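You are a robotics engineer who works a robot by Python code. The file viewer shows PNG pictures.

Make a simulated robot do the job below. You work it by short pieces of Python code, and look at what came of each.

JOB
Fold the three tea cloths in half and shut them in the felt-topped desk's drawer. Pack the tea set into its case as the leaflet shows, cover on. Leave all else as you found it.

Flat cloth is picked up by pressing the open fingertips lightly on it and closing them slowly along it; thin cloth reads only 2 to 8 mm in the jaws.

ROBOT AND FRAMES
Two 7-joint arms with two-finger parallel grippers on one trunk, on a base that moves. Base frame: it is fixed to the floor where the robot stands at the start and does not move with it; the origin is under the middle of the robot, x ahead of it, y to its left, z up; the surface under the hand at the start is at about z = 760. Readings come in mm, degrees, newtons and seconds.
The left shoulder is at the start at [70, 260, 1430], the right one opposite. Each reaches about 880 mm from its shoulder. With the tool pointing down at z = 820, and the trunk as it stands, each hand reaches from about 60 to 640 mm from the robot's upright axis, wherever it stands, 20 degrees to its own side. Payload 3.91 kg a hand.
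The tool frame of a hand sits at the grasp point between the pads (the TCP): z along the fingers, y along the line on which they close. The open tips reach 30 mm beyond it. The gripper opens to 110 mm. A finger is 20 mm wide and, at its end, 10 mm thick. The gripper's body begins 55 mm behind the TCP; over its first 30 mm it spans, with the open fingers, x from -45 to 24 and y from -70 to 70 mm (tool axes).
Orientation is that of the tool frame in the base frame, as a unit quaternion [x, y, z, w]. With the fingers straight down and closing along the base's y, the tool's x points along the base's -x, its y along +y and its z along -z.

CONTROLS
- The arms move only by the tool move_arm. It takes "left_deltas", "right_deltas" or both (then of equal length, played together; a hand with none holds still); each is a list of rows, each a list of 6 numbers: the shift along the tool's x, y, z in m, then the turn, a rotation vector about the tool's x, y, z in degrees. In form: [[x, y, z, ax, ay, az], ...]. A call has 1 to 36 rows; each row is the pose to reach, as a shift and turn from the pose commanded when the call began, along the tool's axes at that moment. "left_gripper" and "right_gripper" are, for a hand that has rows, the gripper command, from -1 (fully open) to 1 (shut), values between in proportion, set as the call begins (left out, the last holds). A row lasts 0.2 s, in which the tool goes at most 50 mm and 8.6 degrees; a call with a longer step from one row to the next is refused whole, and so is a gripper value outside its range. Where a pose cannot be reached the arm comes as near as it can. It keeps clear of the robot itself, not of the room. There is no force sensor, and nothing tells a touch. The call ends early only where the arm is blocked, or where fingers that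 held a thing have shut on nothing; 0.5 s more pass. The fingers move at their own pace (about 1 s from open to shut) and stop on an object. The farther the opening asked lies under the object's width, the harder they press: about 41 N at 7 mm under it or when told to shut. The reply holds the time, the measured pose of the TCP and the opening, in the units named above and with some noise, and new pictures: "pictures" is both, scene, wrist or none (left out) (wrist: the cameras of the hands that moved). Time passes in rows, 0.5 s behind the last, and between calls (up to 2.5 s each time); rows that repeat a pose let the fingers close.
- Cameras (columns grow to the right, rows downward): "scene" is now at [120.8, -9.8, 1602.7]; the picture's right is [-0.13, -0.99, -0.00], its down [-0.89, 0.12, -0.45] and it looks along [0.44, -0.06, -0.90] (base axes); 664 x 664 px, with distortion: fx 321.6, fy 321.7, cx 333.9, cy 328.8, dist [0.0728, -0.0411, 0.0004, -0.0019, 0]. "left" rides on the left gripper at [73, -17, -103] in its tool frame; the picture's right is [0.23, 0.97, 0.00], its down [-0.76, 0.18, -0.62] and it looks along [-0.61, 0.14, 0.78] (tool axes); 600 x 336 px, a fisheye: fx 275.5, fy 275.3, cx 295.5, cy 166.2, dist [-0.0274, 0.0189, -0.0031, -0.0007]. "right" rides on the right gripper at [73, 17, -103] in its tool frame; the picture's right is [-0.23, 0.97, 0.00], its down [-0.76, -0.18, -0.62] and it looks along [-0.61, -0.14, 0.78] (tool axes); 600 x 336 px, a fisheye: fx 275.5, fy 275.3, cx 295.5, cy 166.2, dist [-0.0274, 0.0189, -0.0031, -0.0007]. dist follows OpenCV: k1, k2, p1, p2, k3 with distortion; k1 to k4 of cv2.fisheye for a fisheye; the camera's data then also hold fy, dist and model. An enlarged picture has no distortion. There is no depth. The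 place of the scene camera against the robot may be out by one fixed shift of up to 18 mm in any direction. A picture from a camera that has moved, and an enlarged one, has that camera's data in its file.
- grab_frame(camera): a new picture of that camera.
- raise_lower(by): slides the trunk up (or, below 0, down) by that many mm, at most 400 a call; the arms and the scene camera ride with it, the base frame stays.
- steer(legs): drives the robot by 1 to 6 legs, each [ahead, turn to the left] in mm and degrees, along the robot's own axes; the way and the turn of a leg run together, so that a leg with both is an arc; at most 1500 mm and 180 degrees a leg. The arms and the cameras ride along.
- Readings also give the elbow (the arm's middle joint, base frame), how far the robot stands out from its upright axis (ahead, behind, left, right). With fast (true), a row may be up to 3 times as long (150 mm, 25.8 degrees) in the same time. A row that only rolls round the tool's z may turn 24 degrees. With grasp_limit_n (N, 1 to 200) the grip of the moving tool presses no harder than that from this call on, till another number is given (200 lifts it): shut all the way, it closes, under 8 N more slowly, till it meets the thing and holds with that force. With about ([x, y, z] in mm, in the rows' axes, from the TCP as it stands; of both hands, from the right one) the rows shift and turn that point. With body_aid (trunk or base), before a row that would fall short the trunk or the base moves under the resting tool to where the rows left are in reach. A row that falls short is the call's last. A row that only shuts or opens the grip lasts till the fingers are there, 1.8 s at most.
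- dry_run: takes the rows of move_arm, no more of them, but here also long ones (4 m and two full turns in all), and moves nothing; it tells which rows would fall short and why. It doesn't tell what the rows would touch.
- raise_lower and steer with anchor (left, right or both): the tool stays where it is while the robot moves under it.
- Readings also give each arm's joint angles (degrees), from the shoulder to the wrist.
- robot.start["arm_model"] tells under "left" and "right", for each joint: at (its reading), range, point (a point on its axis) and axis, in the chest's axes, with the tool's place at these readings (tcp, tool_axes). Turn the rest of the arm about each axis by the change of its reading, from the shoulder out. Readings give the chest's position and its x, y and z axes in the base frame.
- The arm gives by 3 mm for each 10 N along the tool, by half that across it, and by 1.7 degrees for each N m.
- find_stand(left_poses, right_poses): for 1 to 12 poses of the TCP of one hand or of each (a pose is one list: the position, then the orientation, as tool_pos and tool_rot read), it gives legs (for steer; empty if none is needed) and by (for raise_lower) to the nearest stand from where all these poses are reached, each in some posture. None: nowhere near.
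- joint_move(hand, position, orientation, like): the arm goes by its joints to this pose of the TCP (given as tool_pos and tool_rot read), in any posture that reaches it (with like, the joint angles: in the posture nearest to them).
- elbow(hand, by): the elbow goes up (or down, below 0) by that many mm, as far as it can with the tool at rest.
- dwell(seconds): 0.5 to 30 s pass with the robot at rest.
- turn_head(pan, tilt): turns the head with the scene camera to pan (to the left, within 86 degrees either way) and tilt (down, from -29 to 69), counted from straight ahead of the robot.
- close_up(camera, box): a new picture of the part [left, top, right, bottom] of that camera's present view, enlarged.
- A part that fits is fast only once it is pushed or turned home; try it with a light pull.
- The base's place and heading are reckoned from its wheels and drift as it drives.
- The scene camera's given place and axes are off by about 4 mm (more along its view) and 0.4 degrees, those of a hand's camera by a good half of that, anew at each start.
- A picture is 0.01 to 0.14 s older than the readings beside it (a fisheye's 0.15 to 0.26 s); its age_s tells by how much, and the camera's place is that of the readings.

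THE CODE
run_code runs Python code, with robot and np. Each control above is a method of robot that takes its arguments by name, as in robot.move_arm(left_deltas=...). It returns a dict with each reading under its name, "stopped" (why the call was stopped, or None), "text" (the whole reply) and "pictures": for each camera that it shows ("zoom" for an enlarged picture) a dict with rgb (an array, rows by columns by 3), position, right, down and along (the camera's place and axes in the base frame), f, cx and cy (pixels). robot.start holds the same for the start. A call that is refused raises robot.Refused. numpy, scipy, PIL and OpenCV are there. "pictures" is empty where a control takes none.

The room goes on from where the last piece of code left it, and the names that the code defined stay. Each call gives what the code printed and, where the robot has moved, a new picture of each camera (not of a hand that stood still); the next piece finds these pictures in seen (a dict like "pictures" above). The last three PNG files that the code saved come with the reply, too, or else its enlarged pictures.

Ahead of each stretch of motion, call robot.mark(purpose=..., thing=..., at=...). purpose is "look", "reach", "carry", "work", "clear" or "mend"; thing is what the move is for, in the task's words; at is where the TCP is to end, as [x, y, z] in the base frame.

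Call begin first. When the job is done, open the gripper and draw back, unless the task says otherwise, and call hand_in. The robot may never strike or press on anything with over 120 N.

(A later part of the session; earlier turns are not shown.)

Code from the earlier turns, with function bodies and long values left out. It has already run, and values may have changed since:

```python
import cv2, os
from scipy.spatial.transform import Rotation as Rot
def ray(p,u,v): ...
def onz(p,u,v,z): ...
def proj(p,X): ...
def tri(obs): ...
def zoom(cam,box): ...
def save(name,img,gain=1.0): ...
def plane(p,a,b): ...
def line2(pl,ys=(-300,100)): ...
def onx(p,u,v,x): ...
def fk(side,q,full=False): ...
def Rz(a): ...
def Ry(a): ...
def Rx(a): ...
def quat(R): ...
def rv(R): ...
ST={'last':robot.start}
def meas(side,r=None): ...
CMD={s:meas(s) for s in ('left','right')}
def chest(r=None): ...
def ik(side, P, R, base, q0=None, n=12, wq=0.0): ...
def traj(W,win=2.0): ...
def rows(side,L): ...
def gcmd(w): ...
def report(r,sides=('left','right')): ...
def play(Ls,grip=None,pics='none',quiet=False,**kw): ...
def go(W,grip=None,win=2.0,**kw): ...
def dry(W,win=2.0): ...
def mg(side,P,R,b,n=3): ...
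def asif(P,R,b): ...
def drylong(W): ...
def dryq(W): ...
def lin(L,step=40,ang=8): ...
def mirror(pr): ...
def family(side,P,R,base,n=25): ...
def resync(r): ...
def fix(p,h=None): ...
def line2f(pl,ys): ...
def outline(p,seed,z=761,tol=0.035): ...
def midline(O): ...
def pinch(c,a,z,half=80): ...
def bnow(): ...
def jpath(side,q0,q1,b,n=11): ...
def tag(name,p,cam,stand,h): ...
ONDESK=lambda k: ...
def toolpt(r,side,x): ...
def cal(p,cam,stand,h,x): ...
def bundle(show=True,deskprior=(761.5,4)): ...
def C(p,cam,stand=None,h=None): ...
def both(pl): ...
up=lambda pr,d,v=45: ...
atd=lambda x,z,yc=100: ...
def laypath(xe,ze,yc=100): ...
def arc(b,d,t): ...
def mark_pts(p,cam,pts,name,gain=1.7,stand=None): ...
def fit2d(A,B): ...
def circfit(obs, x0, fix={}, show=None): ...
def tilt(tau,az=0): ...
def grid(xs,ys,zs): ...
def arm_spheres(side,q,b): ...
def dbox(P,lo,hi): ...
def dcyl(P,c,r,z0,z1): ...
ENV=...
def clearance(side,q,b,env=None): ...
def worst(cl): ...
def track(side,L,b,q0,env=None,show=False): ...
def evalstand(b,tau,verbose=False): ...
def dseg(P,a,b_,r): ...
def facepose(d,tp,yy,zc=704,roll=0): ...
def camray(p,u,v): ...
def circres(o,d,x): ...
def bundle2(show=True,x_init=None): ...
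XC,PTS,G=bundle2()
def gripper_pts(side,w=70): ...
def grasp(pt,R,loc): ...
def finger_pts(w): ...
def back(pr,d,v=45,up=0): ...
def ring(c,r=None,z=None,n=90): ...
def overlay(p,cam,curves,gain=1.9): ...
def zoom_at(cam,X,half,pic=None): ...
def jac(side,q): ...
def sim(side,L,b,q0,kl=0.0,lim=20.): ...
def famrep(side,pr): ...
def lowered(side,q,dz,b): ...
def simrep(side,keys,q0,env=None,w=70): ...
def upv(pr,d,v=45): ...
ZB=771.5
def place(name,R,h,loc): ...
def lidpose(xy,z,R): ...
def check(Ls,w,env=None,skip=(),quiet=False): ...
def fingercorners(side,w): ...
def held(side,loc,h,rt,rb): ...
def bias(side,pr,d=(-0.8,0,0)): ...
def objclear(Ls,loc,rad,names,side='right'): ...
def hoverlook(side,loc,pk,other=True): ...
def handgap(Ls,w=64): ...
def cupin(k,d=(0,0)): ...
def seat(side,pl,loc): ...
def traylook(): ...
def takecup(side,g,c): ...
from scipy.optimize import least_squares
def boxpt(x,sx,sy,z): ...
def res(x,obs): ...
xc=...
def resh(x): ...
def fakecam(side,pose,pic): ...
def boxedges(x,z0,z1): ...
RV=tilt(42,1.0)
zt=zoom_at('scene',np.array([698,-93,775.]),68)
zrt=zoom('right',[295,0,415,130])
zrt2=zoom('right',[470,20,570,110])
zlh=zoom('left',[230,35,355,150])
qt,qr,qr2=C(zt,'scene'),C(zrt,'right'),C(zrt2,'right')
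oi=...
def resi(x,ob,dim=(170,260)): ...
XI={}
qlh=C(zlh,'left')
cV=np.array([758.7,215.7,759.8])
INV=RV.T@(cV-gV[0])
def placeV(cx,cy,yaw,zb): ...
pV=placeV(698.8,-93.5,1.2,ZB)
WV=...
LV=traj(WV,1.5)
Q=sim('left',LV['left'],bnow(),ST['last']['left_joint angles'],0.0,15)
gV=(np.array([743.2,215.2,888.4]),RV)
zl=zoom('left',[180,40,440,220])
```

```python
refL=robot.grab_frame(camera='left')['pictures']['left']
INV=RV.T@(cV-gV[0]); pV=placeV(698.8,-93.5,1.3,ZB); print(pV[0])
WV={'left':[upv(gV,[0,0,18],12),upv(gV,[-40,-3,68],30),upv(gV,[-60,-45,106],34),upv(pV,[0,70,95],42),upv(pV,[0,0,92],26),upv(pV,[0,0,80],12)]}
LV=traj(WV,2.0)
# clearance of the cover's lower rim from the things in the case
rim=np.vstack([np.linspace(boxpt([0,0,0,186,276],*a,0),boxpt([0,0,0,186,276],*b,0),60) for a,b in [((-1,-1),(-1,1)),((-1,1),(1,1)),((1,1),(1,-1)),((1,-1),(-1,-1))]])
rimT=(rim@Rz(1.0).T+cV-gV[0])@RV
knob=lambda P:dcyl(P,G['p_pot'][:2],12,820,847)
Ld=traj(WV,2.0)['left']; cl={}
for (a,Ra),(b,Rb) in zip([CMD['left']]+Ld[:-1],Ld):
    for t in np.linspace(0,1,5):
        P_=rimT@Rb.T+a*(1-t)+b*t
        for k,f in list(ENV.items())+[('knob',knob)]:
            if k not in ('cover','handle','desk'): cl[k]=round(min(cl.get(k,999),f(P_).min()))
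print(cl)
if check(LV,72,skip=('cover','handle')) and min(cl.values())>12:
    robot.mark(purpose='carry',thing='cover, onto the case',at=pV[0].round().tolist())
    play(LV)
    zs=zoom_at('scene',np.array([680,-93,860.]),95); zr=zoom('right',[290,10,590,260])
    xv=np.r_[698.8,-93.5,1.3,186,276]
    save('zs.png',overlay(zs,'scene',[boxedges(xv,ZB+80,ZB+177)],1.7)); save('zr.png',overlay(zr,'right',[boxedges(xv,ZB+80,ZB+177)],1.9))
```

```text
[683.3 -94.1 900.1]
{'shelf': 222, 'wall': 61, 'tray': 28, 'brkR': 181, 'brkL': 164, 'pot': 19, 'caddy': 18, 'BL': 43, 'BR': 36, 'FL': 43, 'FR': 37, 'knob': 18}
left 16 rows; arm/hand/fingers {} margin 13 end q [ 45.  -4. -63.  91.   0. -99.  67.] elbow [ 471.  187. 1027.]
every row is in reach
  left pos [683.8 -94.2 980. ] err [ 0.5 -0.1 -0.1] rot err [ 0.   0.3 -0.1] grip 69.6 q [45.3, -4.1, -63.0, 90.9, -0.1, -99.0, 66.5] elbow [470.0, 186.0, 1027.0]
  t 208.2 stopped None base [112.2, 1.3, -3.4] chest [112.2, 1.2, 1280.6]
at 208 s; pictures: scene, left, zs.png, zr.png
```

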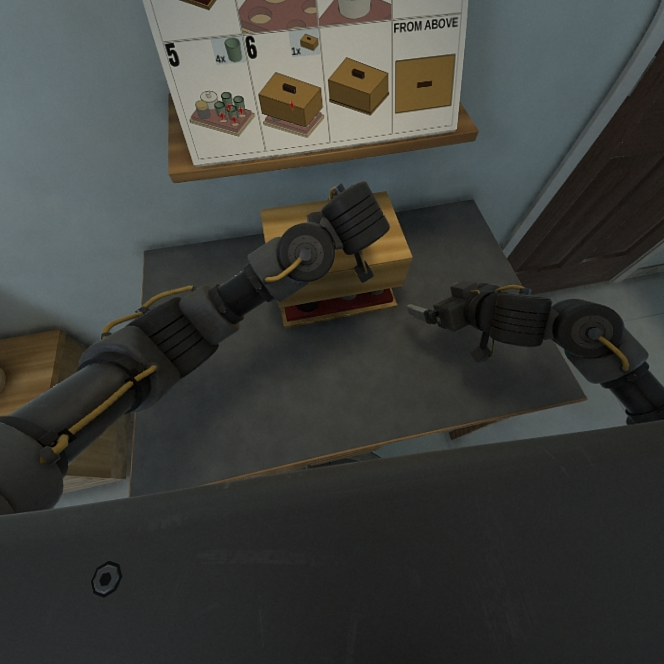

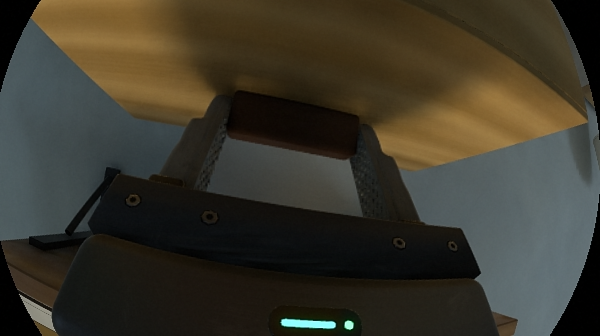

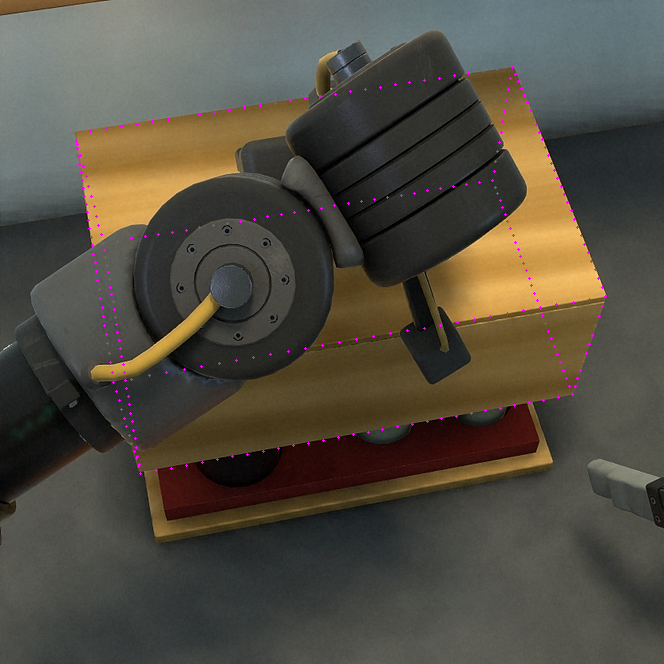

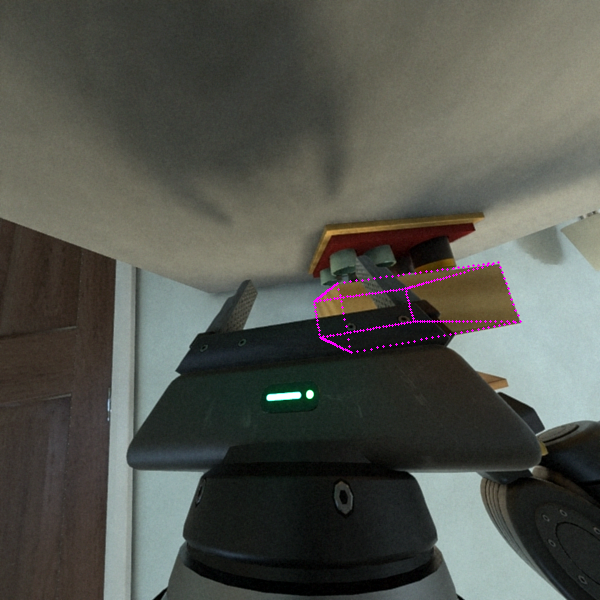

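```python
def cornerviews(zb,lst,half={'scene':14,'right':14},n=300):
    P={c:robot.grab_frame(camera=c)['pictures'][c] for c in {l[0] for l in lst}}; Z=[]; ims=[]
    for cam,sx,sy,t in lst:
        X=boxpt(xv,sx,sy,zb+96.9*t); z=zoom_at(cam,X,half[cam],P[cam]); q=C(z,cam); Z.append((q,sx,sy,t,z['rgb'].shape[0]/n))
        im=cv2.resize(np.clip(z['rgb']*2.0,0,255).astype(np.uint8),(n,n),interpolation=cv2.INTER_AREA); u,v=proj(q,X)[0]*n/z['rgb'].shape[0]
        cv2.circle(im,(int(round(u)),int(round(v))),2,(255,0,255),-1); cv2.putText(im,f'{cam} {sx} {sy} {t}',(4,14),0,0.5,(0,255,255),1); ims.append(im)
        print(cam,sx,sy,t,'pred',round(u,1),round(v,1),'mm/px',round(np.linalg.norm(X-q['position'])/q['f']*z['rgb'].shape[0]/n,2))
    while len(ims)%4: ims.append(np.zeros_like(ims[0]))
    return Z,np.vstack([np.hstack(ims[i:i+4]) for i in range(0,len(ims),4)])
lst=[('scene',1,1,1),('scene',1,-1,1),('scene',-1,-1,1),('scene',-1,-1,0),('scene',-1,1,0),('right',1,-1,0),('right',-1,-1,0),('right',-1,1,0)]
Z,im=cornerviews(ZB+80,lst); save('c.png',im)
```

```text
scene 1 1 1 pred 150.1 151.1 mm/px 0.37
scene 1 -1 1 pred 155.2 150.0 mm/px 0.39
scene -1 -1 1 pred 151.9 152.9 mm/px 0.33
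scene -1 -1 0 pred 154.1 154.6 mm/px 0.37
scene -1 1 0 pred 153.2 151.4 mm/px 0.35
right 1 -1 0 pred 152.5 152.8 mm/px 0.34
right -1 -1 0 pred 152.6 153.2 mm/px 0.19
right -1 1 0 pred 139.3 157.0 mm/px 0.46
at 208 s; pictures: c.png
```

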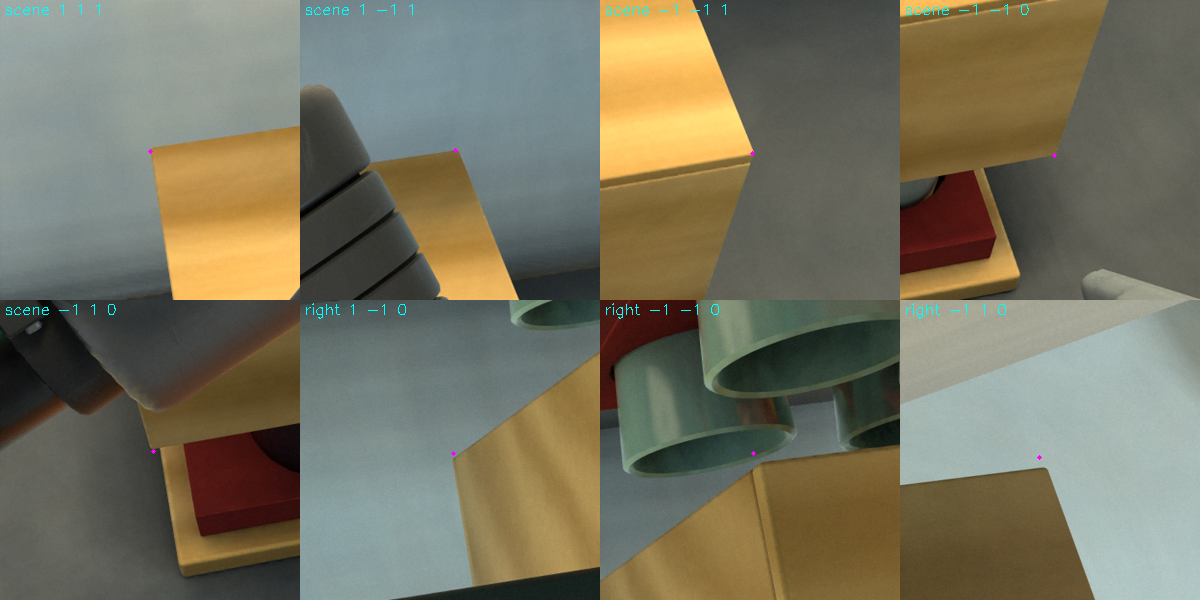

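```python
uv=[(152,148),(160,150),(153,153),(154,155),(151,149)]
def res6(x):
    o=[]
    R=Rot.from_euler('xyz',x[3:6],degrees=True).as_matrix()
    for (q,sx,sy,t,k),(u,v) in zip(Z,uv):
        X=x[:3]+R@np.array([sx*93,sy*138,96.9*t]); o+=list((proj(q,X)[0]-np.array([u,v])*k)*np.linalg.norm(X-q['position'])/q['f'])
    return o+[(x[2]-ZB-80)/1.5,x[3]/0.7,x[4]/0.7]
s=least_squares(res6,[698.8,-93.5,ZB+80,0,0,1.3]); print(s.x.round(2),np.round(s.fun,1))
d=XI['scene']-s.x[[0,1,5]]; print('correction',d)
assert np.abs(d[:2]).max()<2 and abs(d[2])<0.8
pV=placeV(698.8+d[0],-93.5+d[1],1.3+d[2],ZB)
robot.mark(purpose='carry',thing='cover, onto the case',at=pV[0].round().tolist())
go({'left':[upv(pV,[0,0,60],18),upv(pV,[0,0,24],18),upv(pV,[0,0,8],6)]},win=1.5)
xv=np.r_[698.7,-93.4,1.25,186,276]
Z,im=cornerviews(ZB+8,lst); save('c.png',im)
```

```text
[698.8 -93.9 852.   -0.1   0.1   0.9] [ 0.2 -0.1 -0.5 -0.  -0.2  0.2  0.3  0.2  0.3 -0.2  0.3 -0.1  0.1]
correction [-0.2  0.5  0.3]
  left pos [683.7 -93.1 907.7] err [ 0.6  0.5 -0.4] rot err [ 0.   0.2 -0.1] grip 69.6 q [43.6, -2.1, -70.4, 84.0, 2.2, -89.8, 71.8] elbow [462.0, 198.0, 1015.0]
  t 210.1 stopped None base [112.2, 1.3, -3.4] chest [112.3, 1.1, 1280.6]
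scene 1 1 1 pred 153.2 153.6 mm/px 0.4
scene 1 -1 1 pred 152.3 152.3 mm/px 0.41
scene -1 -1 1 pred 155.0 151.4 mm/px 0.36
scene -1 -1 0 pred 155.2 154.3 mm/px 0.4
scene -1 1 0 pred 150.3 154.4 mm/px 0.38
right 1 -1 0 pred 151.5 154.5 mm/px 0.36
right -1 -1 0 pred 151.4 154.3 mm/px 0.21
right -1 1 0 pred 135.9 159.5 mm/px 0.49
at 210 s; pictures: scene, left, c.png
```

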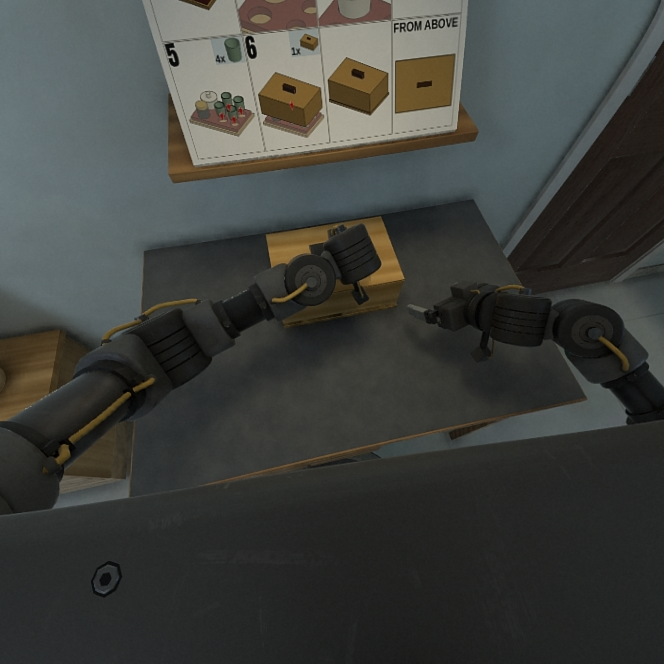

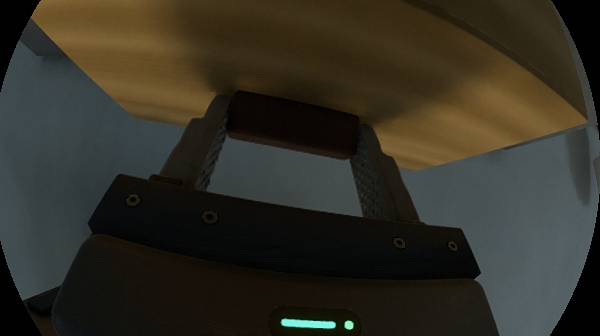

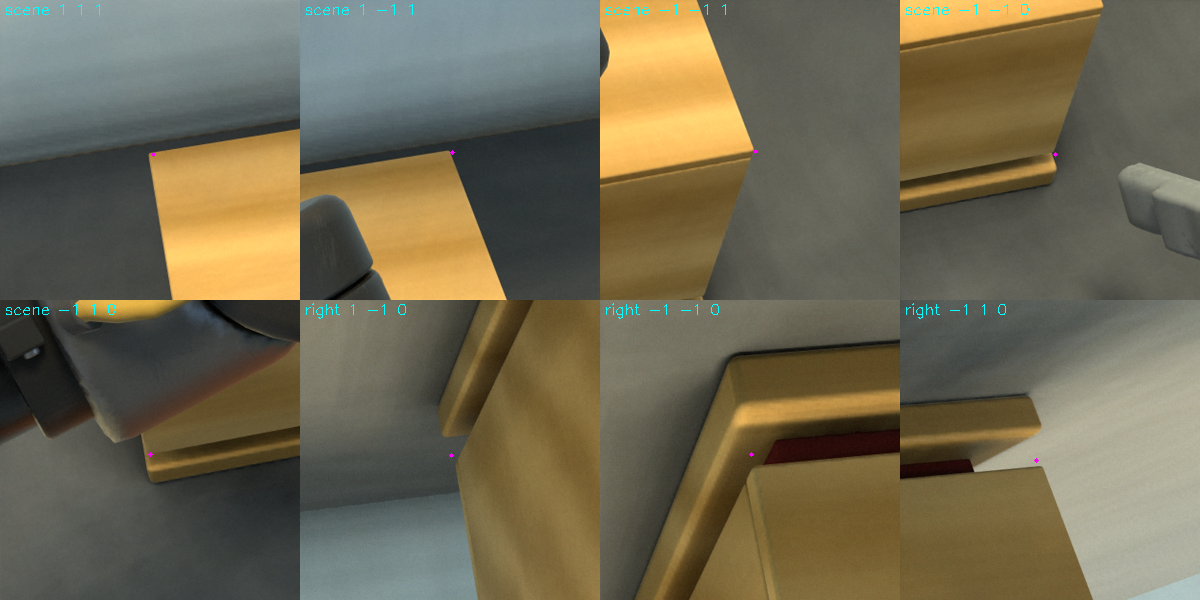

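```python
pV2=(pV[0]+[-0.3,-0.8,0],pV[1])
robot.mark(purpose='work',thing='cover, pressed home on the case',at=pV2[0].round().tolist())
go({'left':[upv(pV2,[0,0,4],4),upv(pV2,[0,0,-4],4)]},win=1.2)
Z,im=cornerviews(ZB,lst); save('c.png',im)
```

```text
left pos [683.2 -94.6 899.8] err [ 0.4 -0.2  3.7] rot err [-0.1  0.1 -0. ] grip 69.6 q [43.6, -2.2, -71.5, 82.7, 2.7, -88.5, 72.5] elbow [461.0, 197.0, 1015.0]
  t 211.2 stopped None base [112.3, 1.3, -3.4] chest [111.4, 1.4, 1280.8]
scene 1 1 1 pred 152.0 150.8 mm/px 0.4
scene 1 -1 1 pred 155.7 150.0 mm/px 0.41
scene -1 -1 1 pred 150.2 152.3 mm/px 0.36
scene -1 -1 0 pred 151.3 152.2 mm/px 0.4
scene -1 1 0 pred 153.6 151.2 mm/px 0.38
right 1 -1 0 pred 150.9 153.3 mm/px 0.36
right -1 -1 0 pred 149.2 155.2 mm/px 0.21
right -1 1 0 pred 139.6 161.7 mm/px 0.49
at 211 s; pictures: scene, left, c.png
```

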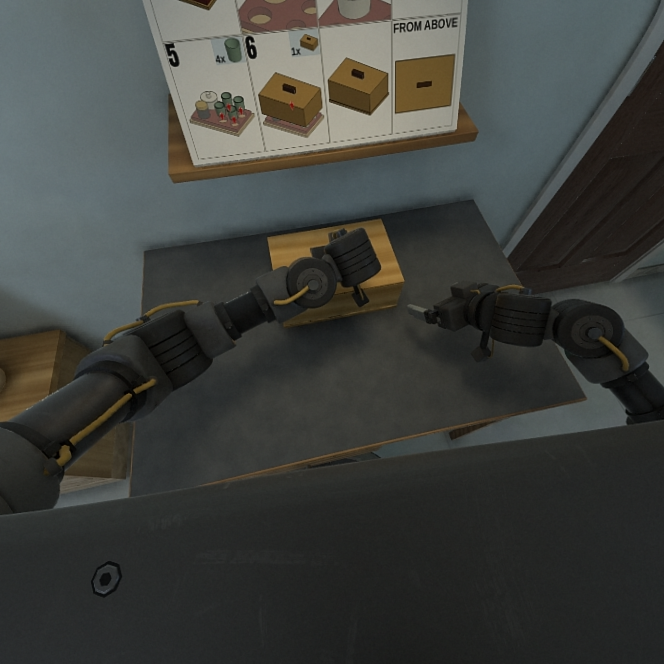

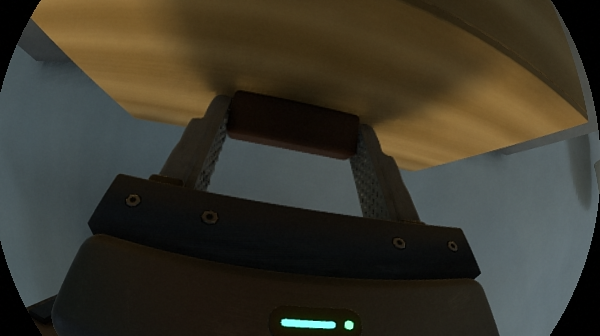

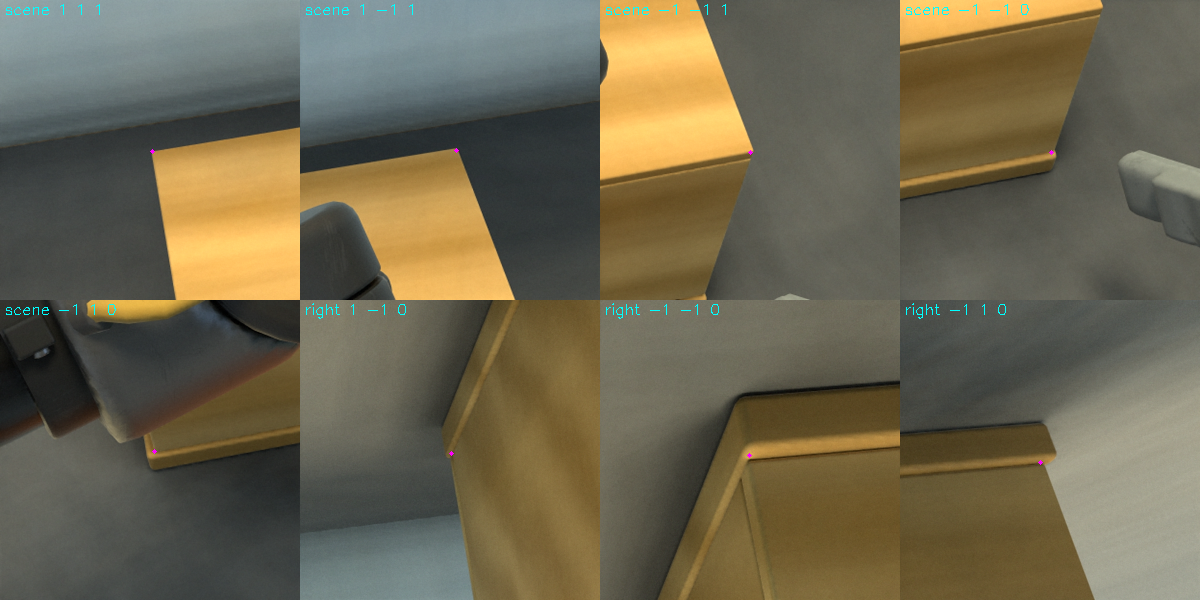

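```python
ENV['cover']=lambda P:dbox(P,[603,-234,759],[795,47,868.5]); ENV['handle']=lambda P:dbox(P,[690,-129,868],[707.5,-58,892])
restL=(np.array([540.,60,950]),tilt(42,-8))
L1=traj({'left':[upv(pV2,[0,0,1],2.5),back(pV2,30,16,3),back(pV2,65,32,3),restL+(42,)]},1.8)
L1['left']=[(pV2[0],pV2[1]),(pV2[0]+[0,0,0.3],pV2[1])]+[(np.r_[p[:2],max(p[2],pV2[0][2]+0.5)],R) for p,R in L1['left'][1:]]
print([p.round().tolist() for p,_ in L1['left']])
if check(L1,90,skip=('pot','caddy','BL','BR','FL','FR','tray')):
    robot.mark(purpose='clear',thing='cover of the case',at=restL[0].tolist())
    play(L1,grip={'left':110},grasp_limit_n=200)
    zs=zoom_at('scene',np.array([690,-93,820.]),90); save('zs.png',zs,1.7)
    zr=zoom('right',[290,10,470,190]); save('zr.png',zr,1.9)
```

```text
[[683.0, -94.0, 900.0], [683.0, -94.0, 900.0], [683.0, -94.0, 901.0], [681.0, -94.0, 903.0], [674.0, -95.0, 912.0], [663.0, -95.0, 925.0], [646.0, -92.0, 941.0], [626.0, -73.0, 950.0], [604.0, -41.0, 951.0], [583.0, -8.0, 951.0], [562.0, 25.0, 950.0], [546.0, 51.0, 950.0], [540.0, 60.0, 950.0]]
left 13 rows; arm/hand/fingers {'cover': [97, 56, 3], 'handle': [131, 65, 9]} margin 10 end q [  35.   24.  -74.  132.    1. -104.   71.] elbow [414. 373. 992.]
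every row is in reach
  left pos [540.   59.7 949.9] err [ 0.  -0.3 -0.1] rot err [ 0.2 -0.1  0.2] grip 109.5 q [34.8, 24.2, -74.0, 132.6, 0.7, -104.5, 71.3] elbow [415.0, 372.0, 992.0]
  t 214.3 stopped None base [112.2, 1.3, -3.4] chest [111.9, 0.9, 1280.7]
at 214 s; pictures: scene, left, zs.png, zr.png
```

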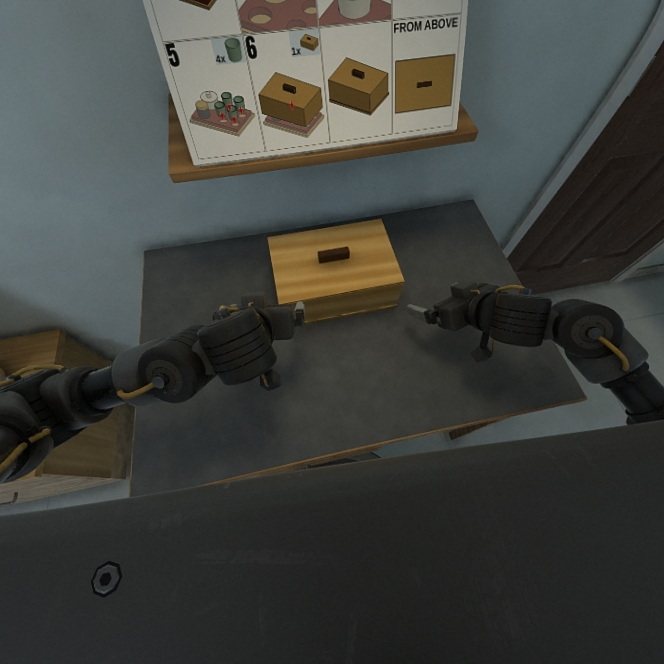

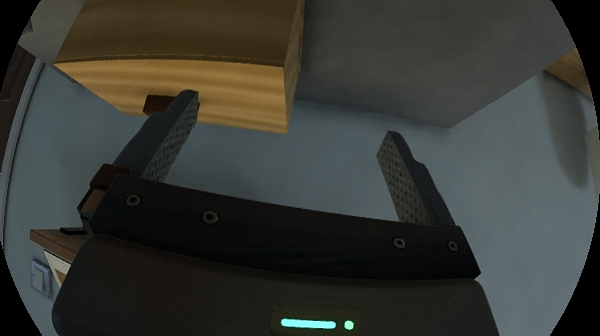

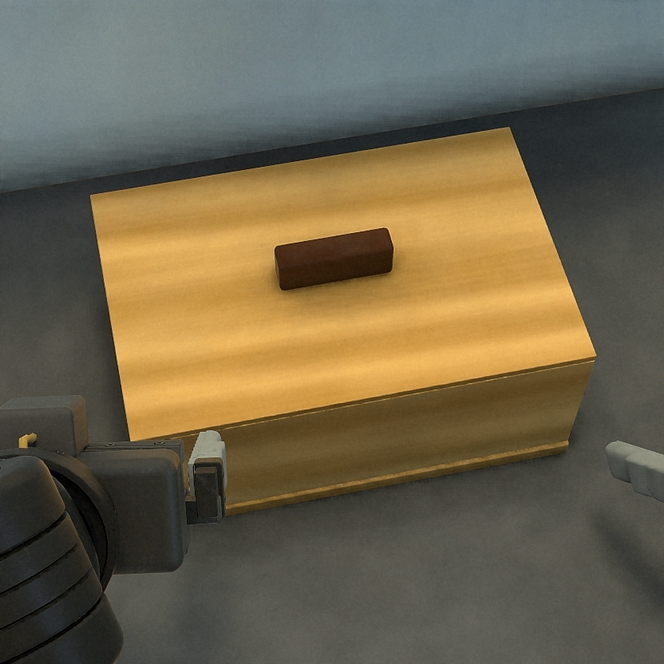

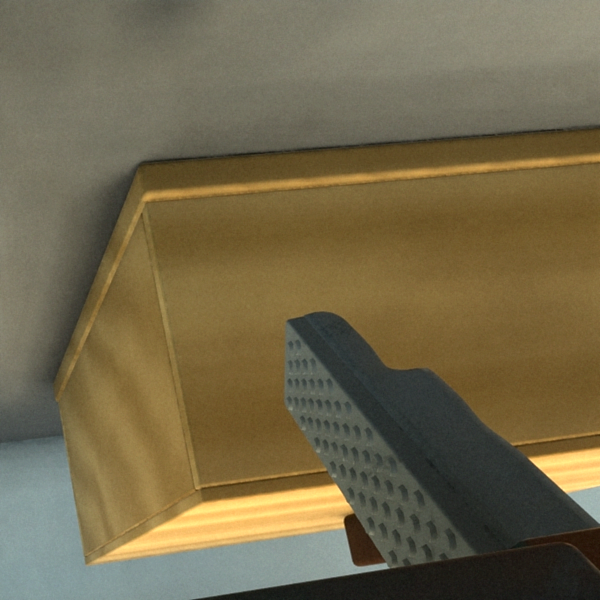

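```python
save('a.png',zoom('scene',[230,330,530,560]),2.4)
save('b.png',zoom('left',[240,0,360,140]),2.2)
save('c.png',zoom('scene',[150,0,480,180]),1.2)
for s in ('left','right'):
    p,R=meas(s); print(s,p,ST['last'][s+'_joint angles'],'gap to case',round(ENV['cover'](finger_pts(110)@R.T+p).min()))
print(ST['last']['text'][:900])
```

```text
left [540.   59.7 949.9] [34.8, 24.2, -74.0, 132.6, 0.7, -104.5, 71.3] gap to case 78
right [ 545.4 -295.4  871.3] [-1.6, 38.9, -15.0, 124.6, -43.5, -52.6, 64.8] gap to case 46
t: 214.3
left_tool_pos: [540.0, 59.7, 949.9]
left_tool_rot: [0.064, 0.931, -0.023, 0.358]
left_grip_width: 109.5
left_joint angles: [34.8, 24.2, -74.0, 132.6, 0.7, -104.5, 71.3]
left_elbow: [415.0, 372.0, 992.0]
right_tool_pos: [545.4, -295.4, 871.3]
right_tool_rot: [-0.128, 0.918, 0.05, 0.372]
right_grip_width: 110.1
right_joint angles: [-1.6, 38.9, -15.0, 124.6, -43.5, -52.6, 64.8]
right_elbow: [174.0, -495.0, 980.0]
left joints allow a turn about the tool's z of: [60.0, -100.0]
trunk travel left (down, up): [-790.0, 150.0]
robot x, y, heading: [112.2, 1.3, -3.4]
stands out: [500.0, 280.0, 460.0, 570.0]
chest position: [111.9, 0.9, 1280.7]
chest axes: [[0.9982, -0.0591, -0.0002], [0.0591, 0.9982, 0.0004], [0.0002, -0.0004, 1.0]]
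head pan, tilt: [-7.7, 63.5]
at 214 s; pictures: a.png, b.png, c.png
```

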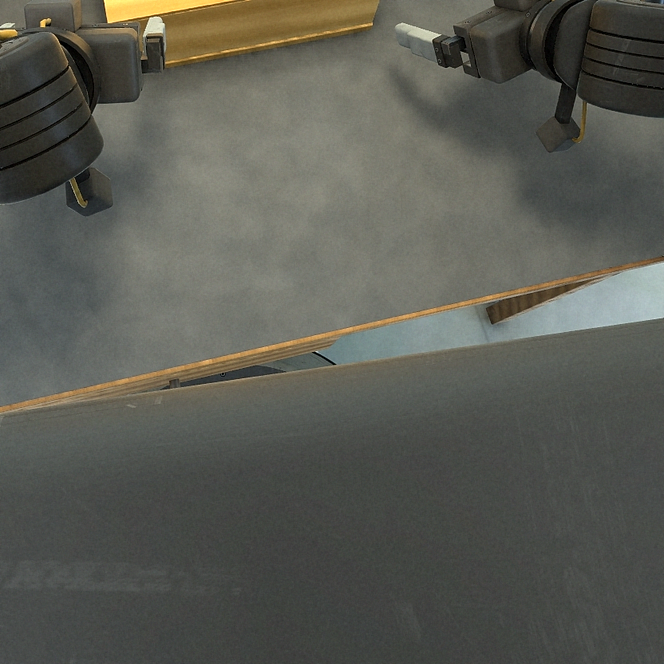

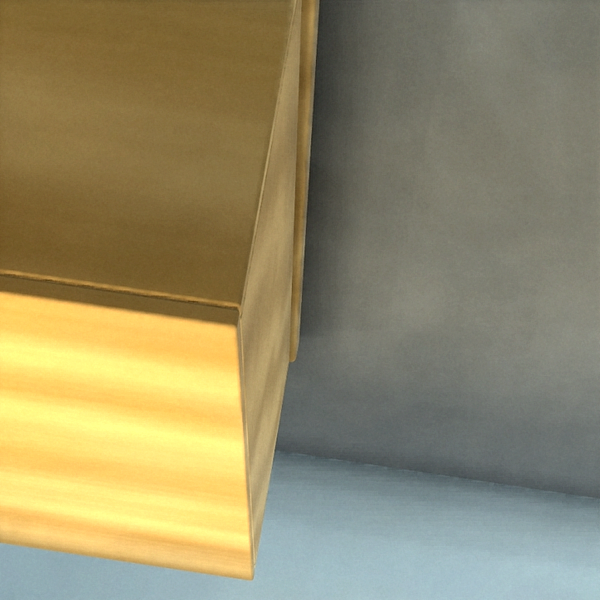

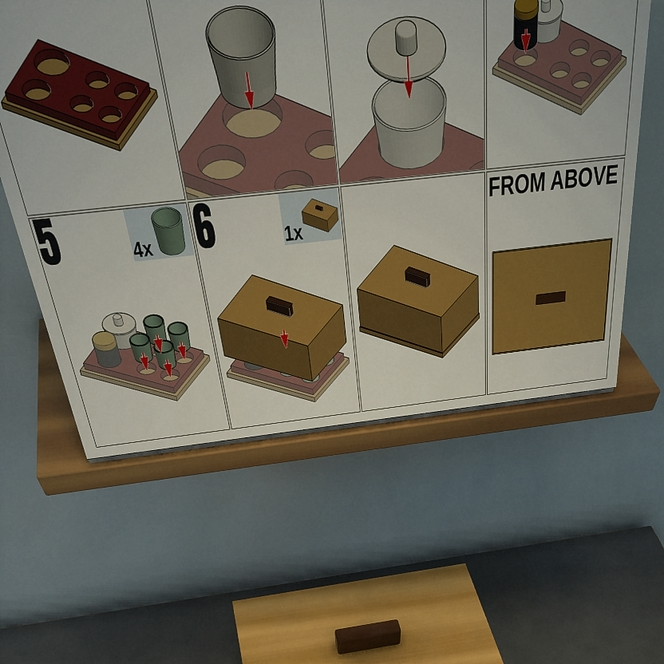

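```python
endR=(np.array([520.,-370,910]),tilt(46,18))
L2=traj({'right':[endR+(35,)]},1.8)
if check(L2,110,skip=('pot','caddy','BL','BR','FL','FR','tray')):
    robot.mark(purpose='clear',thing='packed case',at=endR[0].tolist())
    play(L2)
    p,R=meas('right'); print('gap',ENV['cover'](finger_pts(110)@R.T+p).min())
```

```text
right 5 rows; arm/hand/fingers {} margin 16 end q [-10.  53.  -4. 128. -44. -38.  71.] elbow [ 137. -563. 1051.]
every row is in reach
  right pos [ 520.4 -370.4  910.1] err [ 0.4 -0.4  0.1] rot err [ 0.  -0.1  0.2] grip 110.1 q [-10.5, 53.5, -4.1, 128.2, -43.8, -37.2, 71.0] elbow [138.0, -564.0, 1052.0]
  t 215.7 stopped None base [112.2, 1.3, -3.4] chest [111.9, 1.2, 1280.7]
gap 104.18226981082265
at 216 s; pictures: scene, right
```

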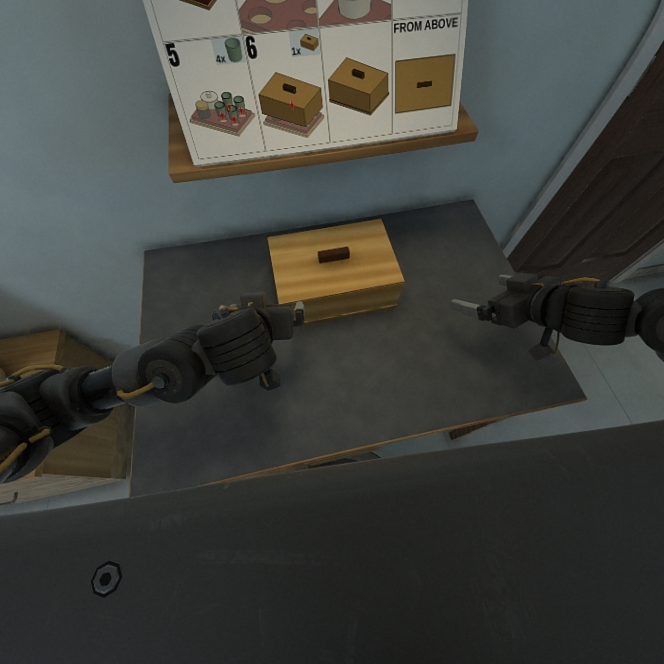

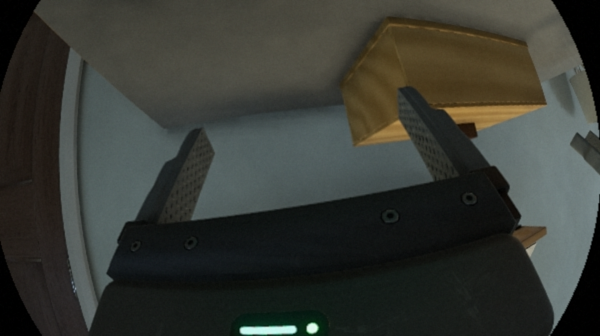

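Request:
hand_in()

```text
Handed in.
```

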